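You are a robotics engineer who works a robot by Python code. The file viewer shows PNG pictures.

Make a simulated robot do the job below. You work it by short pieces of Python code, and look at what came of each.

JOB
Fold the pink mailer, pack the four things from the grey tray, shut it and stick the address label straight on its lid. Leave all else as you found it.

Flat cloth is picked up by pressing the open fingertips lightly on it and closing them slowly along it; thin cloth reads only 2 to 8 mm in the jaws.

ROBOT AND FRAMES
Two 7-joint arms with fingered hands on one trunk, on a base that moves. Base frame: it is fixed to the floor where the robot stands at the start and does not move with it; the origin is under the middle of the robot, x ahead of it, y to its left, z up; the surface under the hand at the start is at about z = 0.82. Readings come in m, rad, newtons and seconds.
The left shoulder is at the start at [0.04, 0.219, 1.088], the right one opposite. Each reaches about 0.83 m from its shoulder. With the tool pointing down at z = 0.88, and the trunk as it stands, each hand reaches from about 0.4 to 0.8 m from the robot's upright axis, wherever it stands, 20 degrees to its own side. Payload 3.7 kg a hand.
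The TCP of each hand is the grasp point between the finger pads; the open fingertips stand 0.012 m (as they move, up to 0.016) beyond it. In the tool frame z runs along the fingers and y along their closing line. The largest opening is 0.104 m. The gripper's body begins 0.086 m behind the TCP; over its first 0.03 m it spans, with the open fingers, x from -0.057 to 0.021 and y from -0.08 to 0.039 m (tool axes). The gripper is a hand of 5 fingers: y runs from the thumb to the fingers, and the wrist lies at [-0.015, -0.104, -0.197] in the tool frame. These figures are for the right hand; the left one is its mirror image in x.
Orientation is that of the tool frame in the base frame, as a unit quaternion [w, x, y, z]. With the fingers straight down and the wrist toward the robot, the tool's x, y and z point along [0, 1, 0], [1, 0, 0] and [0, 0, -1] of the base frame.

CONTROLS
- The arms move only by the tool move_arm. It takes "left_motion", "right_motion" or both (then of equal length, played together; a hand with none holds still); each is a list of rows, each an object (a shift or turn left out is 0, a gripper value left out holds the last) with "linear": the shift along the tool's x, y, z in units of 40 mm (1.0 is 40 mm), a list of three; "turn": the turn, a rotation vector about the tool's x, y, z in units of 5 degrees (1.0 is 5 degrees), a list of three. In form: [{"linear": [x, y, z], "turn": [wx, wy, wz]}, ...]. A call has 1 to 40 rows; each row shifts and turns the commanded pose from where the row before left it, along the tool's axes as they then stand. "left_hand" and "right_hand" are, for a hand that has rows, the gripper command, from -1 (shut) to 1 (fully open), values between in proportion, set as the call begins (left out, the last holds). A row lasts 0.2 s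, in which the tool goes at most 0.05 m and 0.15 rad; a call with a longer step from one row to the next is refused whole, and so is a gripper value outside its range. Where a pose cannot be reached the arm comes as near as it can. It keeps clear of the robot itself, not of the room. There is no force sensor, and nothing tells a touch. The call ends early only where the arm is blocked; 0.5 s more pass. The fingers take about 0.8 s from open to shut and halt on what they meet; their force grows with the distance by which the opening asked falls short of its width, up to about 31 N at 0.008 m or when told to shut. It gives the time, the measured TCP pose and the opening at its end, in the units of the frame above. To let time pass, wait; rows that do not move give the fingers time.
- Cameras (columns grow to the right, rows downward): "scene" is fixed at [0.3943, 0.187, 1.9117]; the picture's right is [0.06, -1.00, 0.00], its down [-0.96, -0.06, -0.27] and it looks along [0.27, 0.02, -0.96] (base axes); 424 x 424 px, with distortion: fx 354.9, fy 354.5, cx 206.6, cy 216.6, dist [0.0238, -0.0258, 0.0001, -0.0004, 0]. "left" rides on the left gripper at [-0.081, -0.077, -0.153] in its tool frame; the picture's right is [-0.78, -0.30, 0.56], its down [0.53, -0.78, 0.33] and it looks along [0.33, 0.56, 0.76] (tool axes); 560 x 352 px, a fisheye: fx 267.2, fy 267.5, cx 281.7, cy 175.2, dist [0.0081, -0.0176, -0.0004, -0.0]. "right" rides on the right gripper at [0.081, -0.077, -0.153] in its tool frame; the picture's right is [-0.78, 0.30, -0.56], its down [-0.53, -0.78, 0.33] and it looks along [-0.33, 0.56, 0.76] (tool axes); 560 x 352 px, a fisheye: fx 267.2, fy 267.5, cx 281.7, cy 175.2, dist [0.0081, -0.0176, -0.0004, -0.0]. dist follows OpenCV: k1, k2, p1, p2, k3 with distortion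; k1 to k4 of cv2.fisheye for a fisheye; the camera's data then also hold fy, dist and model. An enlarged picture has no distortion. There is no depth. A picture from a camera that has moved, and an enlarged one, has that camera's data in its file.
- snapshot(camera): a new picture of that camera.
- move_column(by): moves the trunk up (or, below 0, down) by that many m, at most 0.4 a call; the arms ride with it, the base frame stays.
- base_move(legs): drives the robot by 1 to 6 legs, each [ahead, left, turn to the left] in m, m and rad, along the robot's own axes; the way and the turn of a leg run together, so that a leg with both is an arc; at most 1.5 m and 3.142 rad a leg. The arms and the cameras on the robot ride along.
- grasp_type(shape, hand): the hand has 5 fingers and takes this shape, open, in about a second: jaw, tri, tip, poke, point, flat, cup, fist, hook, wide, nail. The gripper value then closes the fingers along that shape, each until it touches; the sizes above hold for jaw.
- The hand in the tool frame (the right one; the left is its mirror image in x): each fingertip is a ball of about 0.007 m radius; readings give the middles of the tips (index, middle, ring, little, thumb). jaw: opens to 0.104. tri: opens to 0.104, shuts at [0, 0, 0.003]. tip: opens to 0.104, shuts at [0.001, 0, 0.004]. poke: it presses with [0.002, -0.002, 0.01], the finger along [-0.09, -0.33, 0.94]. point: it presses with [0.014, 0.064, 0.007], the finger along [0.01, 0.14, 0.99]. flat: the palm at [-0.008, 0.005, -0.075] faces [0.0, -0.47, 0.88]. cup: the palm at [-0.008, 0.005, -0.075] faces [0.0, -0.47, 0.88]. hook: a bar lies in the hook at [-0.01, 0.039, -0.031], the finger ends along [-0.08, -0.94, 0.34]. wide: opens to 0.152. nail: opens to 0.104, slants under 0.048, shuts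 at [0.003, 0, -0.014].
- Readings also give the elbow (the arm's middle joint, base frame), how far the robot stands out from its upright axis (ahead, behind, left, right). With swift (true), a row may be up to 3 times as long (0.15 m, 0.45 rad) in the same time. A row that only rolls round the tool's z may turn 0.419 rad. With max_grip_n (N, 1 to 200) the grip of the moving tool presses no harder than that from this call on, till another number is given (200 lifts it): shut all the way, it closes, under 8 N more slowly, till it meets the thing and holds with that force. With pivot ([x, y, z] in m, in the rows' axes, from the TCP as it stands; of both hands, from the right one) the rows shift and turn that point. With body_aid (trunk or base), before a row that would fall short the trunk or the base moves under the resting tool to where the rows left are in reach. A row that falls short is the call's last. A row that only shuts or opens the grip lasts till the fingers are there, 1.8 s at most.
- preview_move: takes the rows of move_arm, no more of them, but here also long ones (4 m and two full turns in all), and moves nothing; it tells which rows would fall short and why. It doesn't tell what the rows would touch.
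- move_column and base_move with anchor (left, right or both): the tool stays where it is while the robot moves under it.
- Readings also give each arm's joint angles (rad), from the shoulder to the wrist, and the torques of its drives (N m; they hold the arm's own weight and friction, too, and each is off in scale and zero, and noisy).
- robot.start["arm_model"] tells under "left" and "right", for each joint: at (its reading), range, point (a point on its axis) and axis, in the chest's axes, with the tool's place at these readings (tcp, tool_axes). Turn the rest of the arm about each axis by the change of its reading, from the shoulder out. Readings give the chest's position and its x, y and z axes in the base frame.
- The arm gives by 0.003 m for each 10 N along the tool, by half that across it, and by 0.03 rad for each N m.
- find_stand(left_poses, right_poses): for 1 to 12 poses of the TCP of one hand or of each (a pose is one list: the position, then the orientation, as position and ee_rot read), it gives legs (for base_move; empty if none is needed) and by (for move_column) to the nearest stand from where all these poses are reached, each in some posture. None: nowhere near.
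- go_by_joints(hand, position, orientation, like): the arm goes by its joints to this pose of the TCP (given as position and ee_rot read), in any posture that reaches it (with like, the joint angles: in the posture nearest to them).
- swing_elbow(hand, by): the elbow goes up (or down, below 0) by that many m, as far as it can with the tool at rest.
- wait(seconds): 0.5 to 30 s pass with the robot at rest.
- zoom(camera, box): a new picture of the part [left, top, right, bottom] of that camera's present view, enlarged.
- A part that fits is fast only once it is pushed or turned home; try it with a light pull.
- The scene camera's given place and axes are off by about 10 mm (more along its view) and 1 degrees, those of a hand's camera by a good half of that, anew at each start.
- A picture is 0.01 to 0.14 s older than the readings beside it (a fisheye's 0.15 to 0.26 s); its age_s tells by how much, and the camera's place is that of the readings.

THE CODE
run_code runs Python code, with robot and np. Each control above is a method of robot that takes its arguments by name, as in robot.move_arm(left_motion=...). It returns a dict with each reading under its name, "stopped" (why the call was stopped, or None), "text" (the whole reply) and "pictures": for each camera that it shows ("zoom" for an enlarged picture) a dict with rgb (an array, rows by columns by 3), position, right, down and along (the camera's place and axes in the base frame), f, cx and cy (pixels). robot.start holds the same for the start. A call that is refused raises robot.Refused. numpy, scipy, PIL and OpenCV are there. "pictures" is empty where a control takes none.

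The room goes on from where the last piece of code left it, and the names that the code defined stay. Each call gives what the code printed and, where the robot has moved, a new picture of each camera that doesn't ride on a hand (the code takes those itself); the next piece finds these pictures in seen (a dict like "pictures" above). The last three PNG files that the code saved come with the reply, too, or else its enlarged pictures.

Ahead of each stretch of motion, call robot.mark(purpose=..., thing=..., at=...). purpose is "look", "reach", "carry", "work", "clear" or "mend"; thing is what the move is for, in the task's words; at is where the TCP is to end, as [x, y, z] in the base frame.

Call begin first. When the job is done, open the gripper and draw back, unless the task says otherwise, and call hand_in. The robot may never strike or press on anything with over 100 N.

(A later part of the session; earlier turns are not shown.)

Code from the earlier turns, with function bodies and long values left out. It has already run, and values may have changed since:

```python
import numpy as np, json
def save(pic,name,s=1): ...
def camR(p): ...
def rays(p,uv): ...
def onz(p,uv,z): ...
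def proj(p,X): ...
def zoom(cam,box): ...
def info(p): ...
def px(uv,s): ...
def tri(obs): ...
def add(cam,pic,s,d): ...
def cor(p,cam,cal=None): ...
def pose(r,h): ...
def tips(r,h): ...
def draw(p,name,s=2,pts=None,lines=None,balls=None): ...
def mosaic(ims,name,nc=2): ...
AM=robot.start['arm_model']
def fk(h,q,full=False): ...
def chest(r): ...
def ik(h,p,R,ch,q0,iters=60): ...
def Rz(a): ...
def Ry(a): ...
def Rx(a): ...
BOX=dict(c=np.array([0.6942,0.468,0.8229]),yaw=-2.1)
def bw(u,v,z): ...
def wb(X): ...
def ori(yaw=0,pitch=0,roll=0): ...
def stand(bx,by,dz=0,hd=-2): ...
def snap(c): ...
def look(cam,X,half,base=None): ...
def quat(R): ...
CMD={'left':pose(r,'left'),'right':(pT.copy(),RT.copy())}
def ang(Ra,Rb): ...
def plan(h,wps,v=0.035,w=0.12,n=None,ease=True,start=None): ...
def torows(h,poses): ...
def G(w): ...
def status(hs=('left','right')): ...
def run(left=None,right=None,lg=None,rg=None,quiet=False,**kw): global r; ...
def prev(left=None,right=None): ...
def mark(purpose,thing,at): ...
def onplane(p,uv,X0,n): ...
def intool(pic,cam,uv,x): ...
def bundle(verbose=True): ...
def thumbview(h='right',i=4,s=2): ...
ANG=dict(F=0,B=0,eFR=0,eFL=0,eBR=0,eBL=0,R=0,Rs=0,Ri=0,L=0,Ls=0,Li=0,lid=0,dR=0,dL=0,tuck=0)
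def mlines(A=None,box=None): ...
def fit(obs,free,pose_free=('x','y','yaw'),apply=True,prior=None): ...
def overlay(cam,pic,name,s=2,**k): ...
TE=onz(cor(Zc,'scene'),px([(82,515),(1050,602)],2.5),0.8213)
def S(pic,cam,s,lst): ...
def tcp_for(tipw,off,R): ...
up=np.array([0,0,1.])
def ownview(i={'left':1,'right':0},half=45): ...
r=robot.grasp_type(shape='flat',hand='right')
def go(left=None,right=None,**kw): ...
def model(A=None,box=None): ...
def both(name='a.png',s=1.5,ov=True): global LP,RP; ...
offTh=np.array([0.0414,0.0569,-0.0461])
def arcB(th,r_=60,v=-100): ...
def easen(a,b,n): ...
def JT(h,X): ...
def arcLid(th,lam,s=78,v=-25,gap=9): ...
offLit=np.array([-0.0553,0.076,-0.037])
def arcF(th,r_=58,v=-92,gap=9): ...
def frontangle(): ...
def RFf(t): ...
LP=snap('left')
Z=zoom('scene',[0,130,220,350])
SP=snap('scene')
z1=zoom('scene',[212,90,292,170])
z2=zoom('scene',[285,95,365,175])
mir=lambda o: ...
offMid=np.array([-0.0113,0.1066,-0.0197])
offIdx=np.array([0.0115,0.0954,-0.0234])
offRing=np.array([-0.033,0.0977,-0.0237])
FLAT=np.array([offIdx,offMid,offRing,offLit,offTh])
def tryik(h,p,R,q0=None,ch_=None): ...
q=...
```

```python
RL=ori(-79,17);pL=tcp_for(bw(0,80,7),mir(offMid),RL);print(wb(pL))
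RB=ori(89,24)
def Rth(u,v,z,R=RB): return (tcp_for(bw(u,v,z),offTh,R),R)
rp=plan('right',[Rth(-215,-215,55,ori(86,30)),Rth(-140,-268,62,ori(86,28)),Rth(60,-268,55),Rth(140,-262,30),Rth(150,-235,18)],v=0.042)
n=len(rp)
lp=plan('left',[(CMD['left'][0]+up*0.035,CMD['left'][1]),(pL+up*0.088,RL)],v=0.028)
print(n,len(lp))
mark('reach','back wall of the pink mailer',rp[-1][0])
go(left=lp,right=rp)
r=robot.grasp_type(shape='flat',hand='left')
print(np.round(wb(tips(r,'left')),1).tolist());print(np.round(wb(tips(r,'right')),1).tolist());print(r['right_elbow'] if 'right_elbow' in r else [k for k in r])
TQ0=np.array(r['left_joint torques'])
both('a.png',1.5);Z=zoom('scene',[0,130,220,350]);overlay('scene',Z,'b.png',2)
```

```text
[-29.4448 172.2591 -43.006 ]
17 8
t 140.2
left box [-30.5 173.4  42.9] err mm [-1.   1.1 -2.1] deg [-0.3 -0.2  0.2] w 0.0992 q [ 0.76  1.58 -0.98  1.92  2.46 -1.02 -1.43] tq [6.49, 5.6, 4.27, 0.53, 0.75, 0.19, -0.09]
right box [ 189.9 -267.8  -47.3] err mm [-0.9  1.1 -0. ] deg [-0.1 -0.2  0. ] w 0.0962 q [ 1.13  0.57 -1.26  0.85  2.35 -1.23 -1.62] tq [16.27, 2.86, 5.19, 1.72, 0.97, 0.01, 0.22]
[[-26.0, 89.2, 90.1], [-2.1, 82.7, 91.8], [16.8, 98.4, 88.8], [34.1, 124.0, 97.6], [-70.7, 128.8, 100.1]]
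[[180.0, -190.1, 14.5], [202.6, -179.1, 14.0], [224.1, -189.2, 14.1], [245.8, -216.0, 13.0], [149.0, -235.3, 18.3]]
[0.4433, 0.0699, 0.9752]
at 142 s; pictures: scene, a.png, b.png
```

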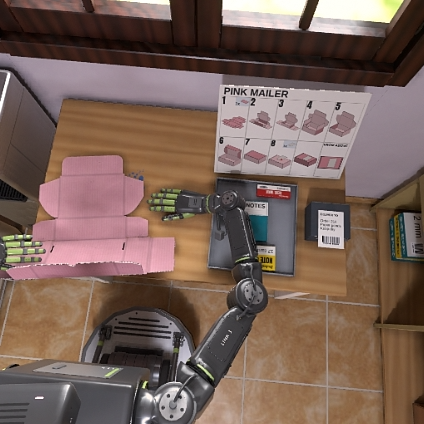

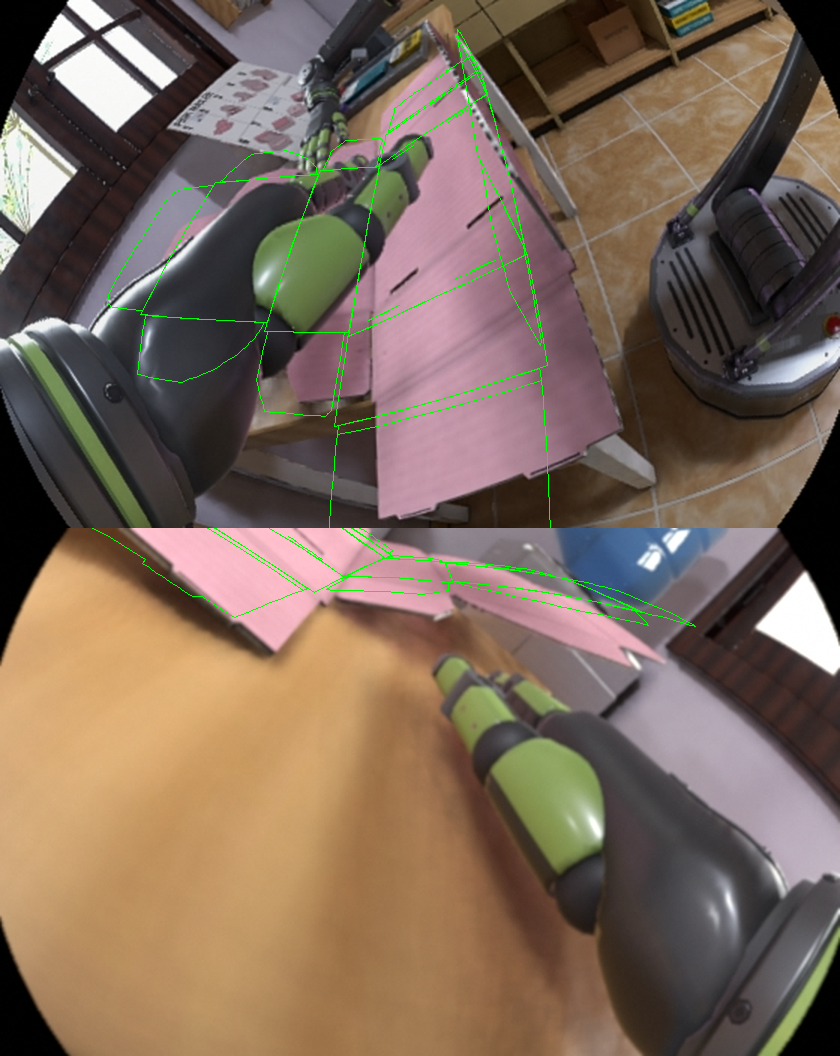

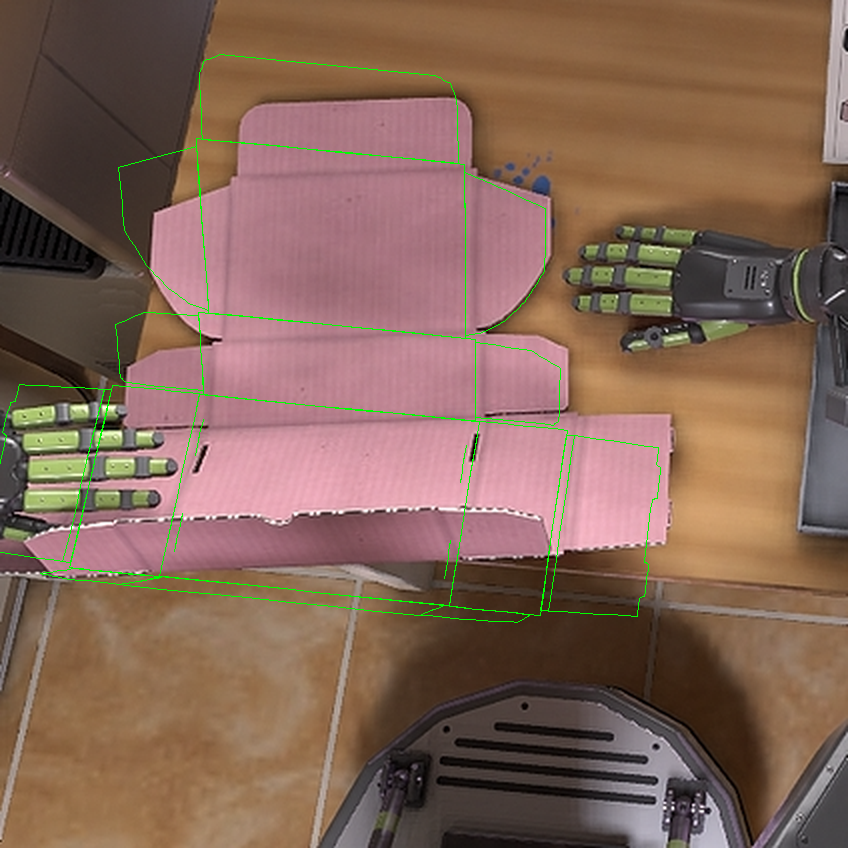

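```python
Z=zoom('scene',[0,130,220,350]);draw(Z,'b.png',2.5)
both('a.png',2,ov=False)
Z2=zoom('scene',[0,220,70,290]);draw(Z2,'c.png',2)
```

```text
at 142 s; pictures: b.png, a.png, c.png
```

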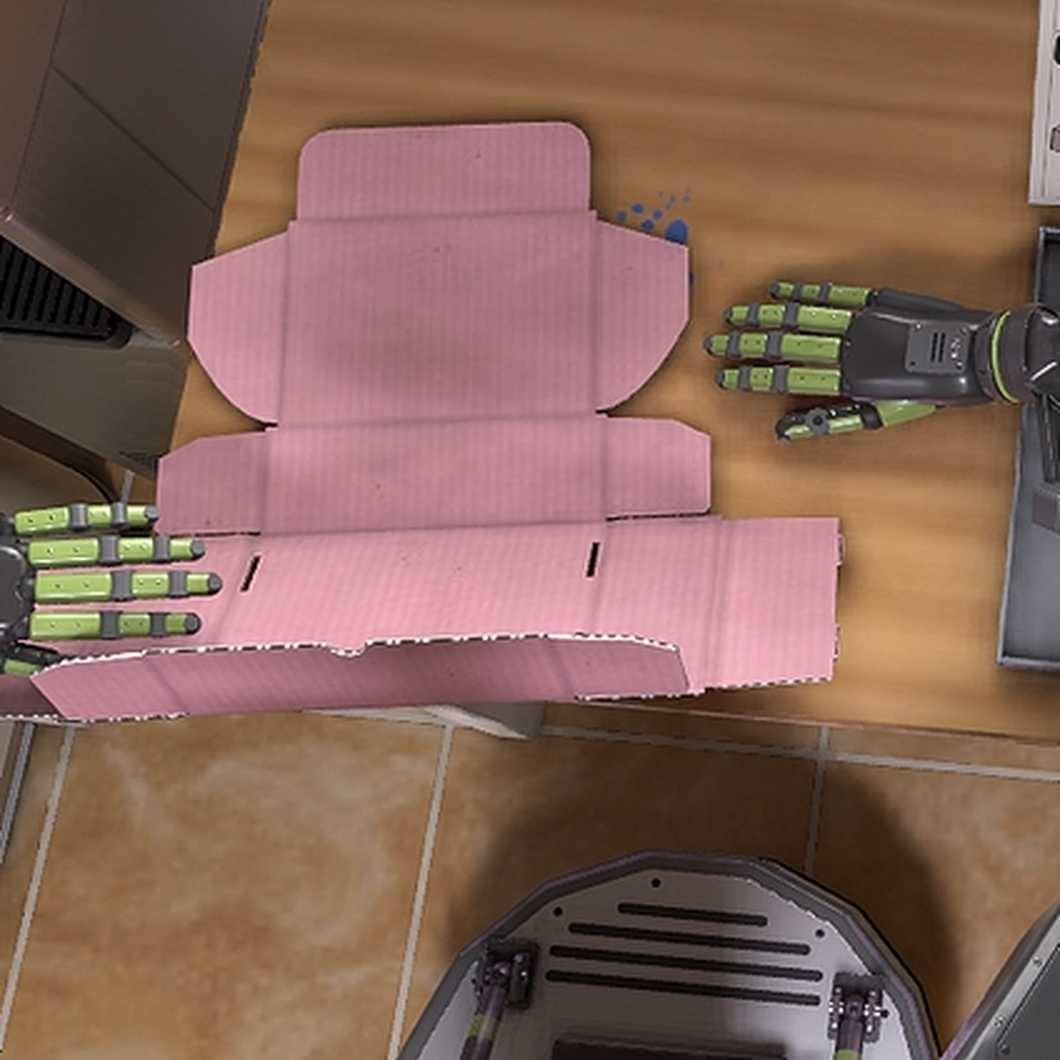

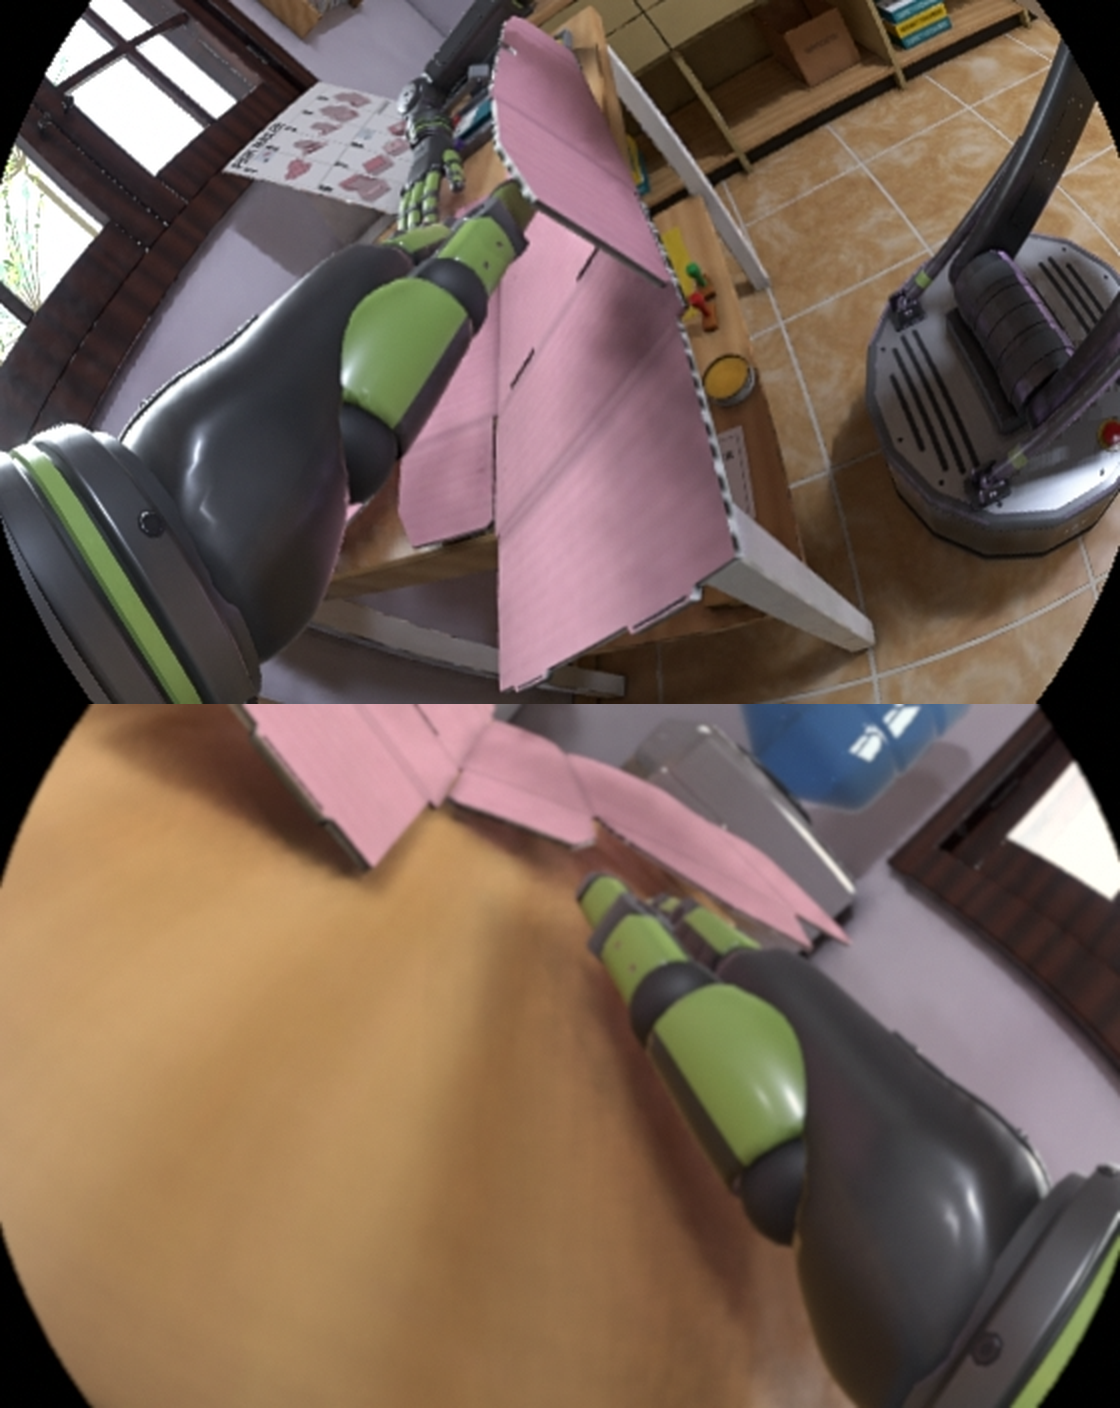

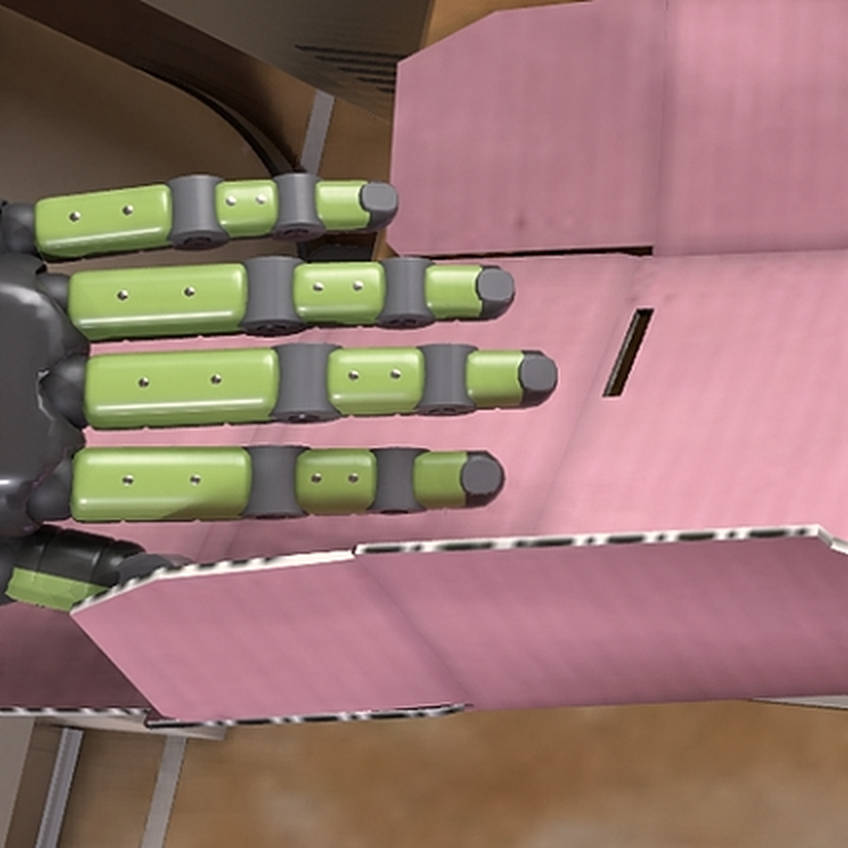

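```python
Z=zoom('scene',[0,130,220,350]);both('a.png',2,ov=False)
BOX0=dict(BOX);ANG0=dict(ANG)
obs=S(Z,'scene',2.5,[((597,412),'lid',0),((597,211),'lid',1),((290,221),'lid',2),((838,518),'Ri',10),((833,680),'Ri',1),((598,542),'slotRf',0),((591,576),'slotRf',1),((257,556),'slotLf',0),((245,590),'slotLf',1),((146,653),'F',2),((559,636),'F',1),((689,246),'dR',5),((192,267),'dL',5)])
obs+=S(LP,'left',2,[((533,350),'slotLf',1),((512,387),'slotLf',0),((502,690),'Li',10),((738,559),'Li',1)])[2:]
BOX['tilt']=20
fit(obs,['B','lid','F','R','L'],pose_free=('x','y','z','yaw','tilt'))
overlay('scene',Z,'b.png',2);both('a.png',1.5)
```

```text
{'B': 24.6, 'lid': 7.9, 'F': 88.9, 'R': 0.2, 'L': -0.1} {'c': array([0.5441, 0.5505, 0.8596]), 'yaw': np.float64(5.903199651296353), 'tilt': np.float64(28.503102840410154)} rms 2.4
at 142 s; pictures: b.png, a.png
```

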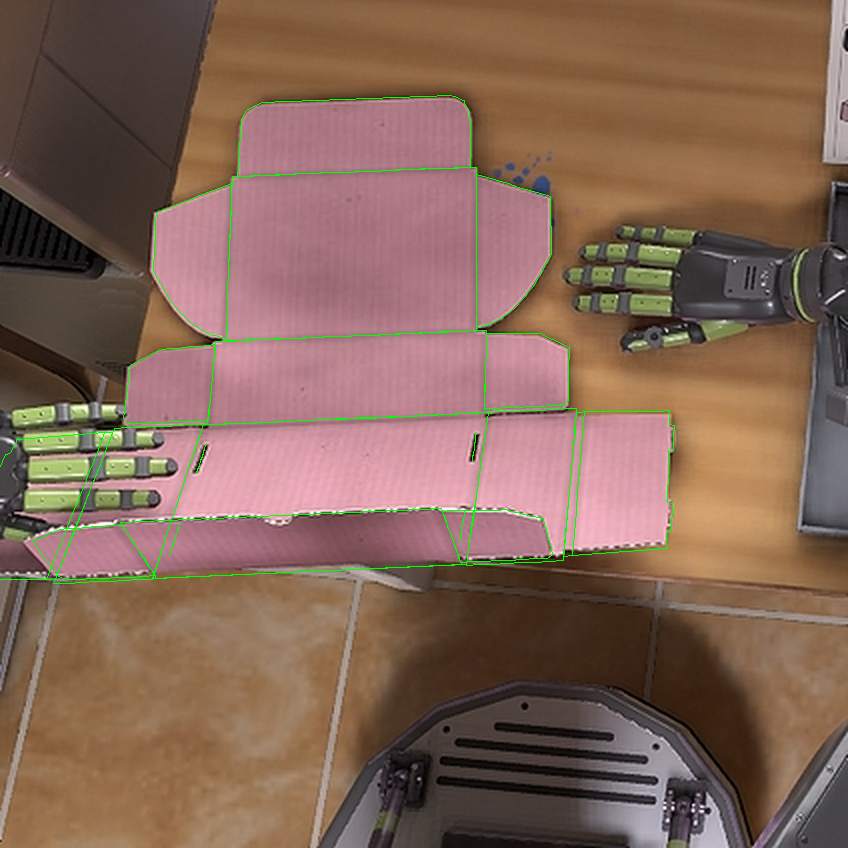

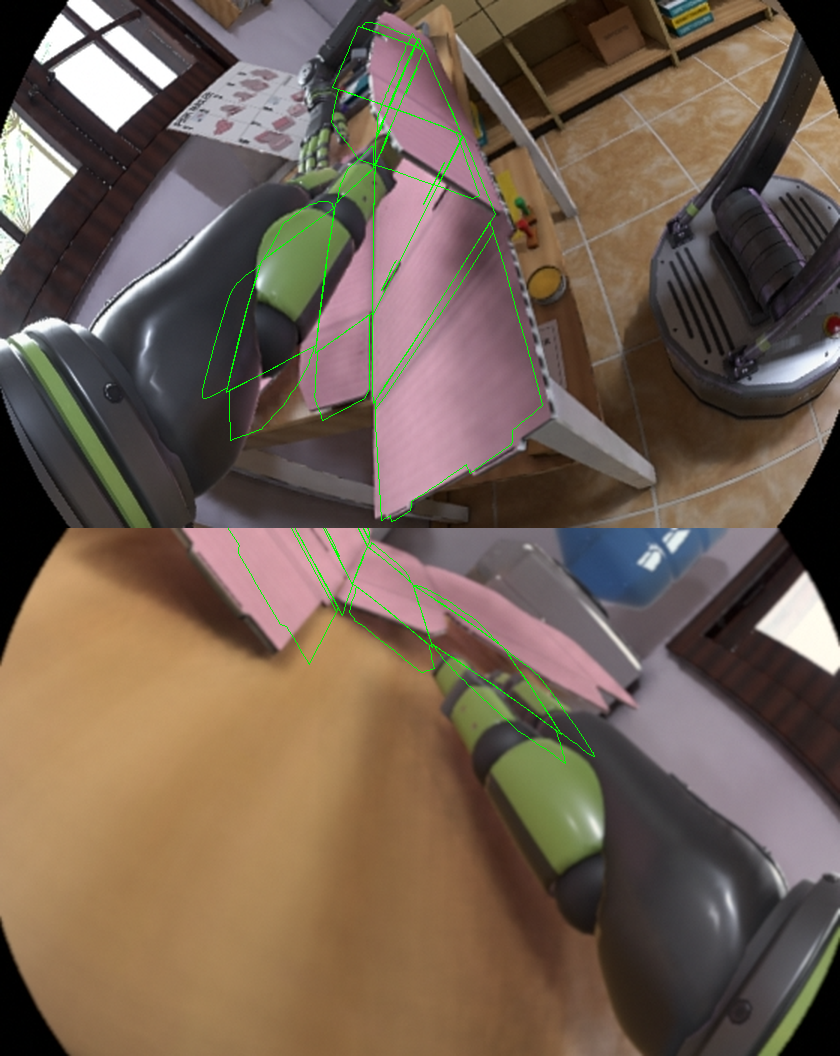

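```python
obs2=obs+S(RP,'right',2,[((372,162),'Ri',10),((452,96),'eBR',2),((587,143),'eBR',3),((808,243),'dR',5)])+S(LP,'left',2,[((416,545),'eBL',3),((492,526),'eBL',2),((537,201),'eFL',3)])
fit(obs2,['B','lid','F','R','L','eFL'],pose_free=('x','y','z','yaw','tilt','roll'))
overlay('scene',Z,'b.png',2);both('a.png',1.5)
M=model();print({k:np.round(M[k][:,2]-0.8233,3).tolist() for k in('base','lid','tuck')}, M['base'])
```

```text
{'B': 55.8, 'lid': -21.7, 'F': 89.6, 'R': 1.2, 'L': 2.3, 'eFL': -13.6} {'c': array([0.5422, 0.5487, 0.8546]), 'yaw': np.float64(3.850720014984078), 'tilt': np.float64(29.0823281840126), 'roll': np.float64(-2.099920193659466)} rms 5.74
{'base': [0.072, -0.001, -0.009, 0.064], 'lid': [0.031, 0.043, 0.036, 0.024], 'tuck': [0.043, 0.047, 0.048, 0.048, 0.043, 0.042, 0.041, 0.037]} [[0.4867 0.4278 0.8948]
 [0.6175 0.4366 0.8219]
 [0.5976 0.6696 0.8144]
 [0.4668 0.6608 0.8873]]
at 142 s; pictures: b.png, a.png
```

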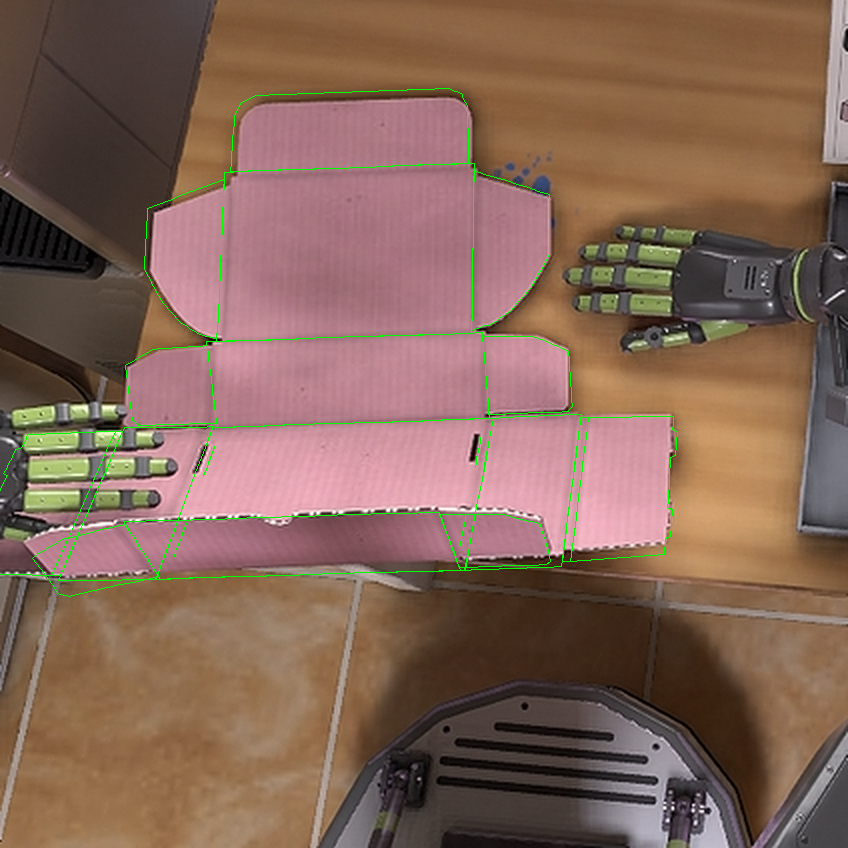

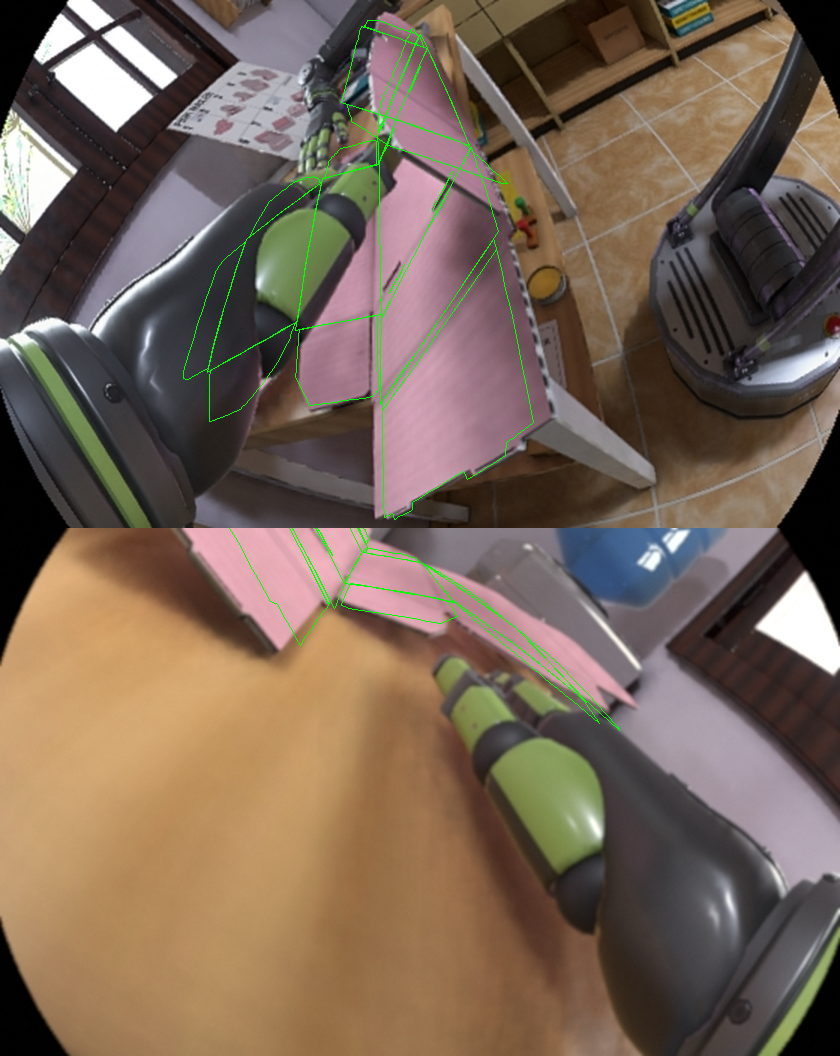

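```python
BOX.clear();BOX.update(c=np.array([0.533,0.548,0.8233]),yaw=5.0);ANG.update(ANG0)
p0,R0=CMD['left']
RL=ori(-81,17);pL=tcp_for(bw(5,86,11),mir(offMid),RL)
mark('reach','base of the pink mailer',pL)
go(left=plan('left',[(p0-up*0.05,R0),(pL,RL)],v=0.018))
print(np.round(wb(tips(r,'left')),1).tolist())
Z=zoom('scene',[0,130,220,350]);overlay('scene',Z,'b.png',2.5);both('a.png',2)
```

```text
t 143.6
left box [-21.7 179.8 -38.5] err mm [-0.5  0.5  0.5] deg [0.  0.2 0.3] w 0.0 q [ 0.59  1.58 -1.11  1.99  2.49 -0.7  -1.59] tq [6.29, 6.76, 4.2, 1.39, 0.49, 0.14, -0.02]
right box [ 166.3 -271.7  -47.4] err mm [-0.8  0.7 -0.1] deg [-0.1 -0.2  0. ] w 0.0962 q [ 1.13  0.57 -1.26  0.85  2.35 -1.23 -1.62] tq [16.68, 1.95, 5.05, 1.26, 0.98, -0.06, 0.18]
[[-18.6, 96.3, 9.2], [4.6, 87.2, 12.2], [23.1, 100.8, 12.9], [42.2, 127.8, 17.5], [-54.4, 133.6, 23.2]]
at 144 s; pictures: scene, b.png, a.png
```

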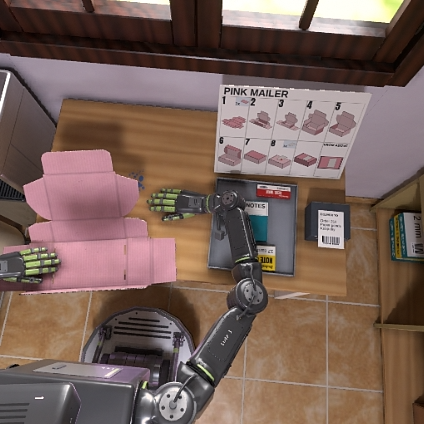

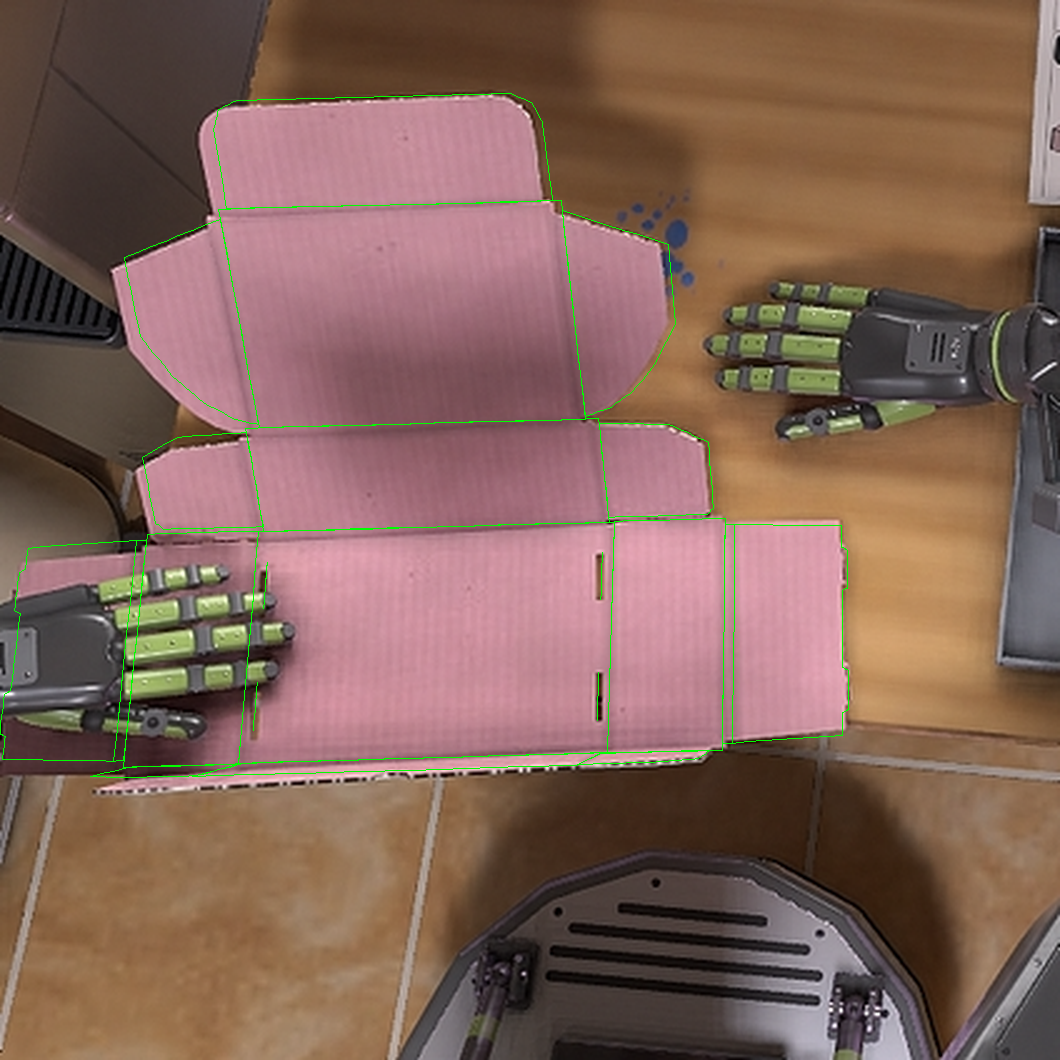

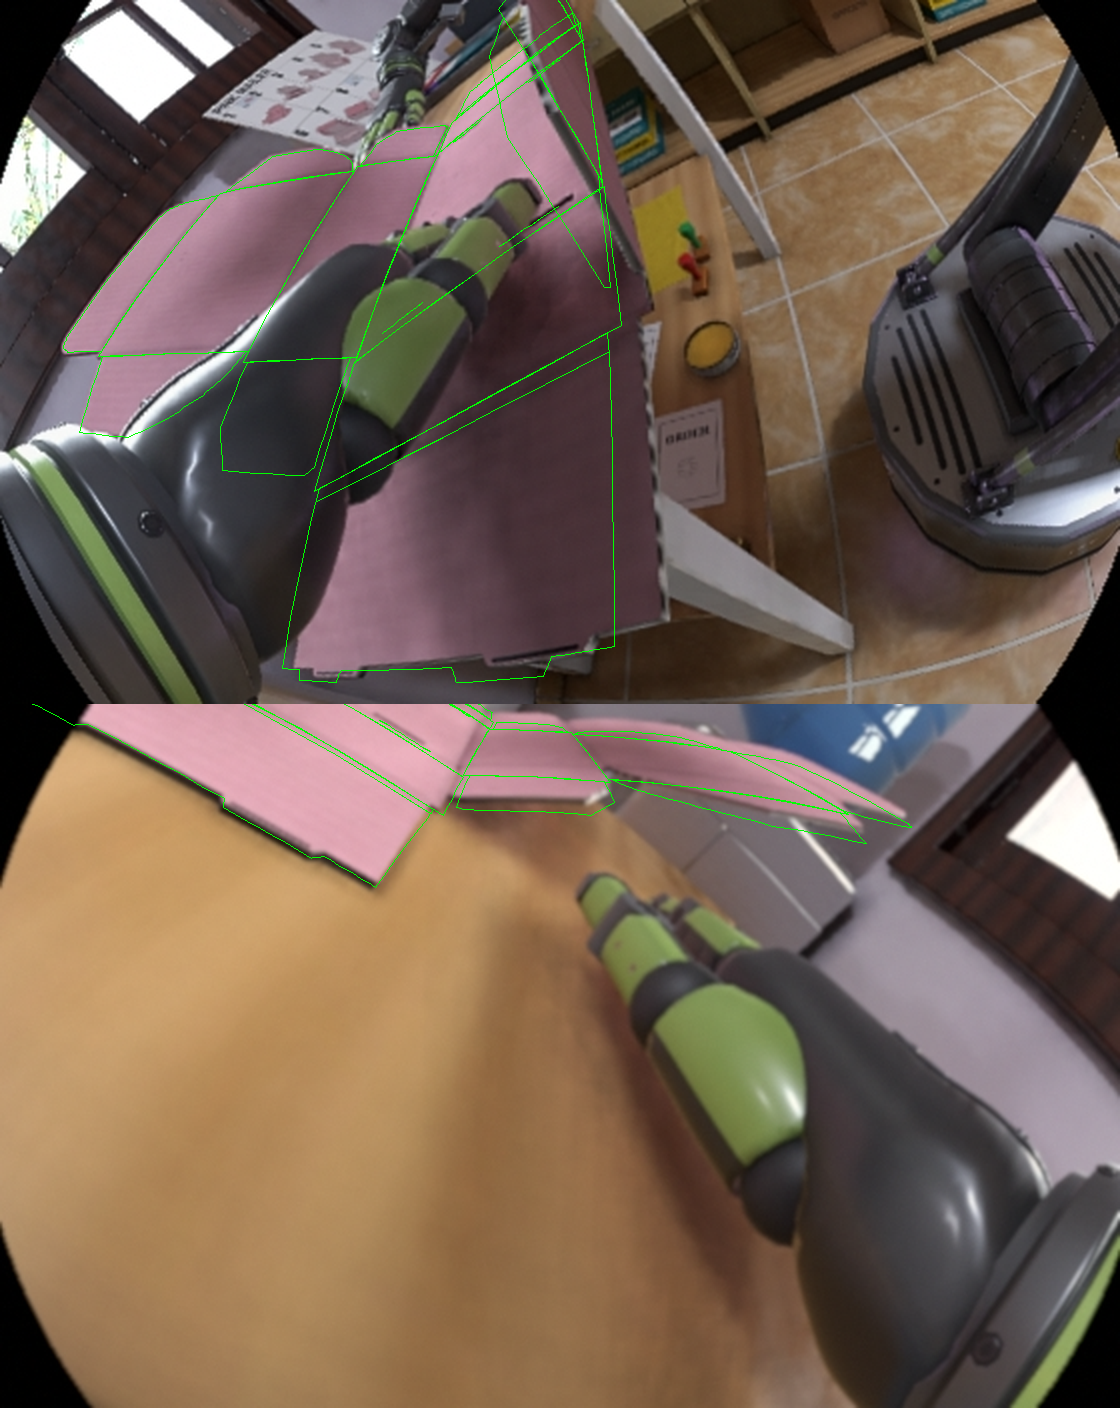

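```python
obs=S(Z,'scene',2.5,[((584,419),'lid',0),((554,203),'lid',1),((209,217),'lid',2),((839,520),'Ri',10),((843,734),'Ri',1),((599,554),'slotRf',0),((599,600),'slotRf',1),((599,672),'slotRn',1),((598,720),'slotRn',0),((252,739),'slotLn',0),((27,565),'Li',10),((661,246),'dR',5),((112,270),'dL',5)])
obs+=S(RP,'right',2,[((377,181),'Ri',10)])+S(LP,'left',2,[((667,620),'Li',1),((294,668),'Li',10),((573,198),'slotLn',0)])
fit(obs,['B','lid','L'],pose_free=('x','y','yaw'))
print('table edge',np.round(wb(np.c_[np.array(TE)[:,:2],[0.82,0.82]]),1))
def edge_u(v):
    a,b=wb(np.c_[np.array(TE)[:,:2],[0.82,0.82]]);return a[0]+(b[0]-a[0])*(v-a[1])/(b[1]-a[1])
print([round(edge_u(v)) for v in(117,90,0,-117,-230)])
print(np.round(wb(tips(r,'left')),1).tolist());print(np.round(wb(tips(r,'right')),1).tolist())
overlay('scene',Z,'b.png',2)
```

```text
{'B': 31.4, 'lid': 6.7, 'L': -0.5} {'c': array([0.5295, 0.5477, 0.8233]), 'yaw': np.float64(6.243201873178653)} rms 1.61
table edge [[   2.4  197.5   -3.3]
 [-127.  -728.6   -3.3]]
[-9, -13, -25, -42, -57]
[[-13.0, 96.6, 9.2], [10.0, 87.0, 12.2], [28.8, 100.2, 12.9], [48.5, 126.8, 17.5], [-48.0, 134.7, 23.2]]
[[165.7, -196.5, 14.4], [189.7, -188.9, 13.9], [209.5, -202.2, 14.0], [227.0, -231.9, 12.9], [128.3, -236.5, 18.2]]
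at 144 s; pictures: b.png
```

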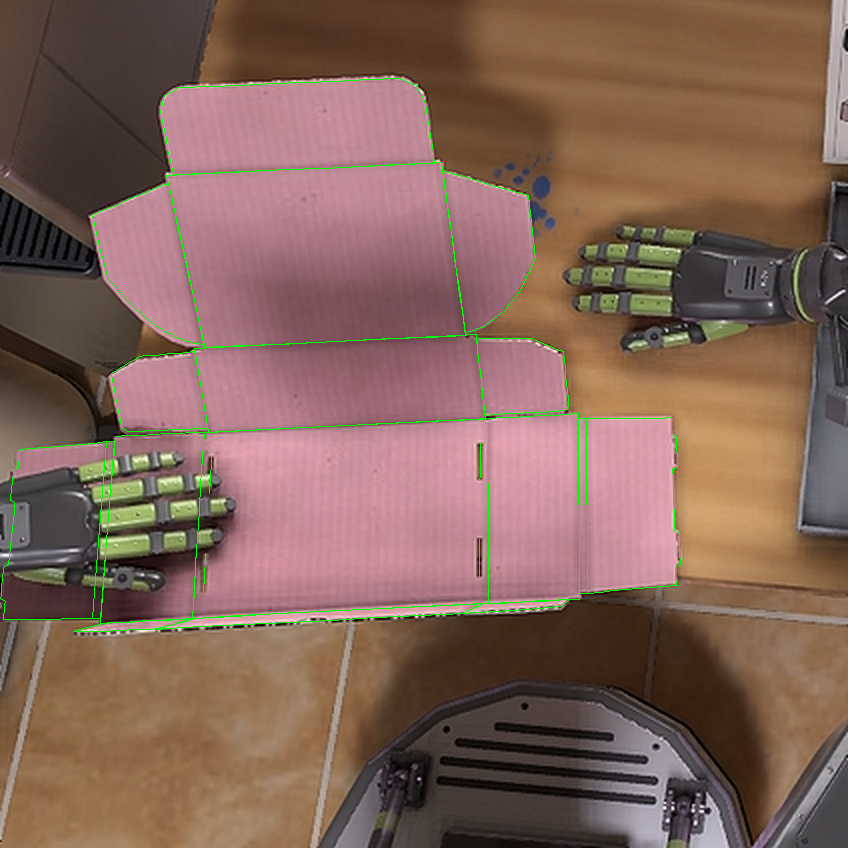

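```python
P=bw(75,-125,0);BOX['c']=P+Rz(-8)@(BOX['c']-P);BOX['yaw']-=8
print(BOX,[round(edge_u(v)) for v in(117,90,0,-117,-230)])
RL=ori(-79,17);p1=tcp_for(bw(90,125,17),mir(offLit),RL)
pL=tcp_for(bw(2,82,10),mir(offMid),RL)
print(np.round(wb(p1+(FLAT*[-1,1,1])@RL.T)).tolist())
mark('mend','pink mailer',p1)
lp=plan('left',[(p1,RL)],v=0.016)
lp+=plan('left',[(pL,RL)],v=0.02,start=lp[-1])
go(left=lp)
TQ0=np.array(r['left_joint torques'])
print(np.round(wb(tips(r,'left')),1).tolist())
Z=zoom('scene',[0,130,220,350]);overlay('scene',Z,'b.png',2.5);both('a.png',2)
```

```text
{'c': array([0.5465, 0.5588, 0.8233]), 'yaw': np.float64(-1.756798126821347)} [-42, -42, -42, -42, -41]
[[29.0, 90.0, 10.0], [53.0, 83.0, 9.0], [73.0, 97.0, 11.0], [90.0, 125.0, 17.0], [-9.0, 127.0, 20.0]]
t 146.2
left box [-27.2 174.7 -42.2] err mm [ 0.3  0.5 -2.2] deg [-0.4 -0.   0.2] w 0.0 q [ 0.67  1.47 -1.1   1.83  2.44 -0.88 -1.59] tq [7.47, 5.7, 4.25, 0.75, 0.69, 0.0, -0.05]
right box [ 184.  -261.5  -47.3] err mm [-0.8  0.6 -0. ] deg [-0.1 -0.2  0. ] w 0.0962 q [ 1.13  0.57 -1.26  0.85  2.35 -1.23 -1.61] tq [16.87, 1.95, 5.04, 1.25, 0.97, -0.09, 0.16]
[[-21.5, 91.8, 6.2], [2.0, 83.5, 9.3], [20.1, 97.7, 10.1], [38.3, 125.3, 14.5], [-58.6, 128.0, 19.8]]
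at 146 s; pictures: scene, b.png, a.png
```

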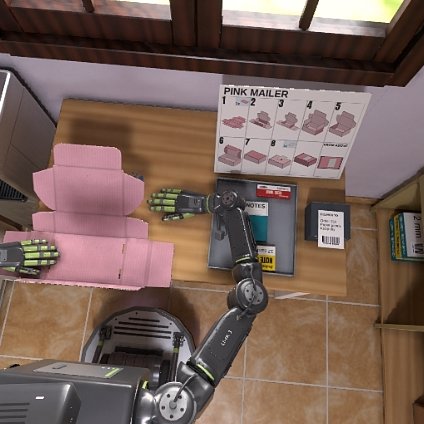

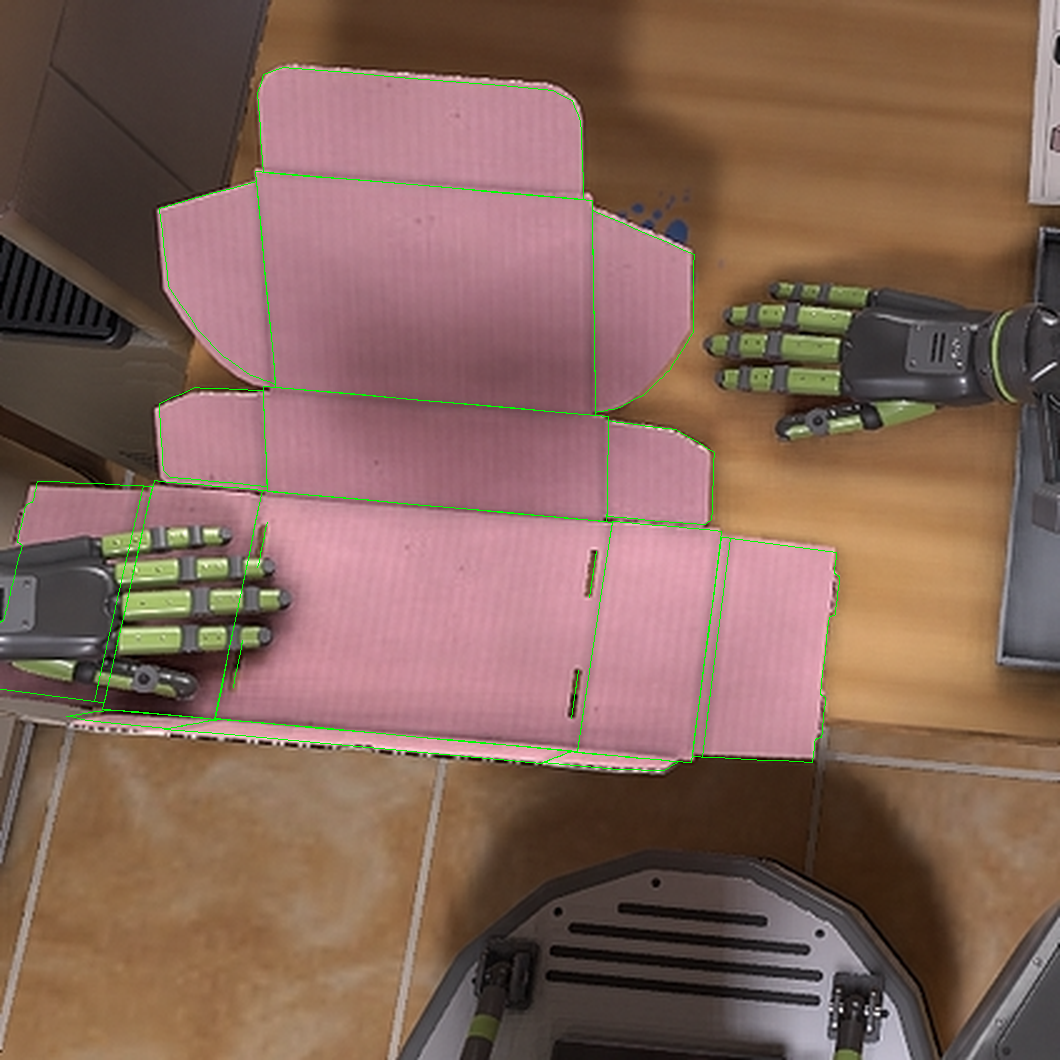

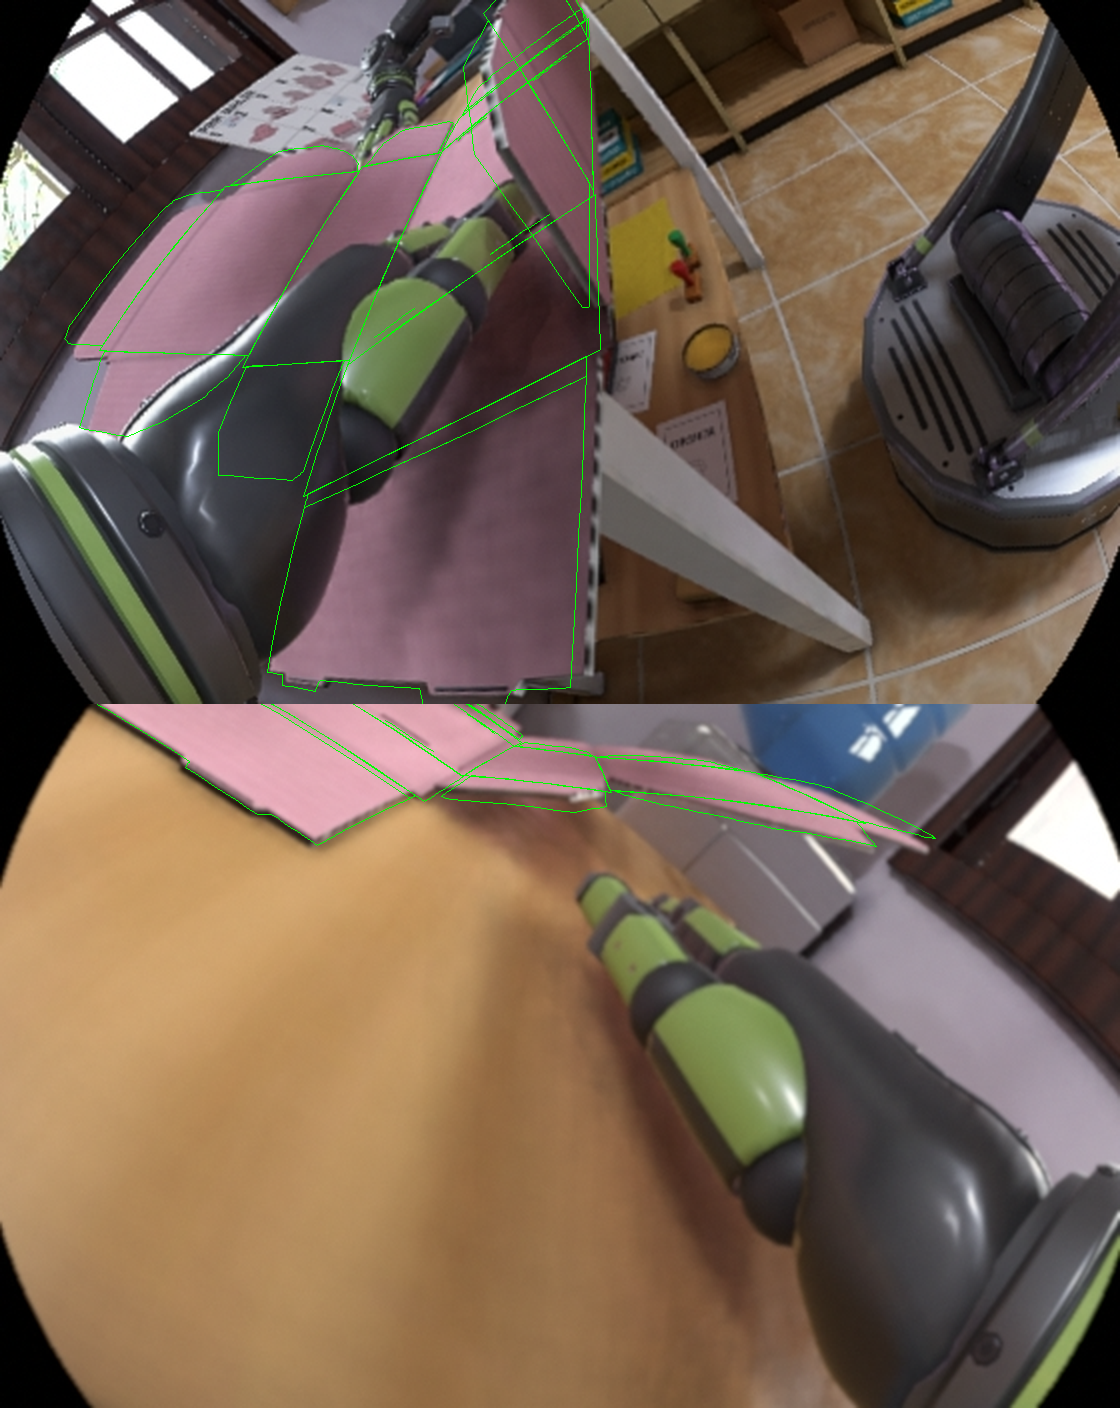

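```python
def force(h,tq0,X):
    J=JT(h,X);d=np.array(r[h+'_joint torques'])-tq0;return np.round(np.linalg.lstsq(J,d,rcond=None)[0],1)
RB=ori(89,24)
def Rth(u,v,z,R=None):
    R=RB if R is None else R;return (tcp_for(bw(u,v,z),offTh,R),R)
p0,R0=CMD['left']
lp=plan('left',[(p0-up*0.02,R0)],n=4)
rp=[CMD['right']]*2+plan('right',[Rth(148,-190,17),Rth(148,-62,17)],v=0.025)
mark('reach','back wall of the pink mailer',rp[-1][0])
go(left=lp,right=rp)
T=tips(r,'left');print(np.round(wb(T),1).tolist());print('F',force('left',TQ0,T[:3].mean(0)))
print(np.round(wb(tips(r,'right')),1).tolist(),r['right_elbow'])
TQR=np.array(r['right_joint torques'])
Z=zoom('scene',[0,130,220,350]);overlay('scene',Z,'b.png',2);both('a.png',1.5)
```

```text
t 148.9
left box [-26.6 172.8 -52.3] err mm [ 0.8 -1.5  7.7] deg [-2.5 -1.2  0.2] w 0.0 q [ 0.64  1.45 -1.1   1.8   2.5  -0.87 -1.67] tq [1.61, 6.29, 1.3, -0.64, -1.53, 0.22, -0.13]
right box [188.2 -97.2 -47.5] err mm [-0.6 -1.2  0.8] deg [ 0.  -0.1  0.4] w 0.0962 q [ 1.17  0.28 -1.34  0.84  2.29 -1.01 -1.45] tq [17.09, 0.69, 5.02, 1.83, 0.78, 0.18, 0.2]
[[-22.6, 88.8, 3.9], [1.6, 82.9, 3.7], [21.1, 96.3, 3.7], [37.4, 126.2, 9.3], [-59.4, 128.3, 10.6]]
F [ -1.9   0.9 -11.2]
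[[177.8, -19.1, 14.5], [200.3, -8.0, 13.9], [221.9, -17.9, 14.0], [243.8, -44.5, 12.7], [147.1, -64.5, 18.2]] [0.4807, 0.1553, 0.9678]
at 149 s; pictures: scene, b.png, a.png
```

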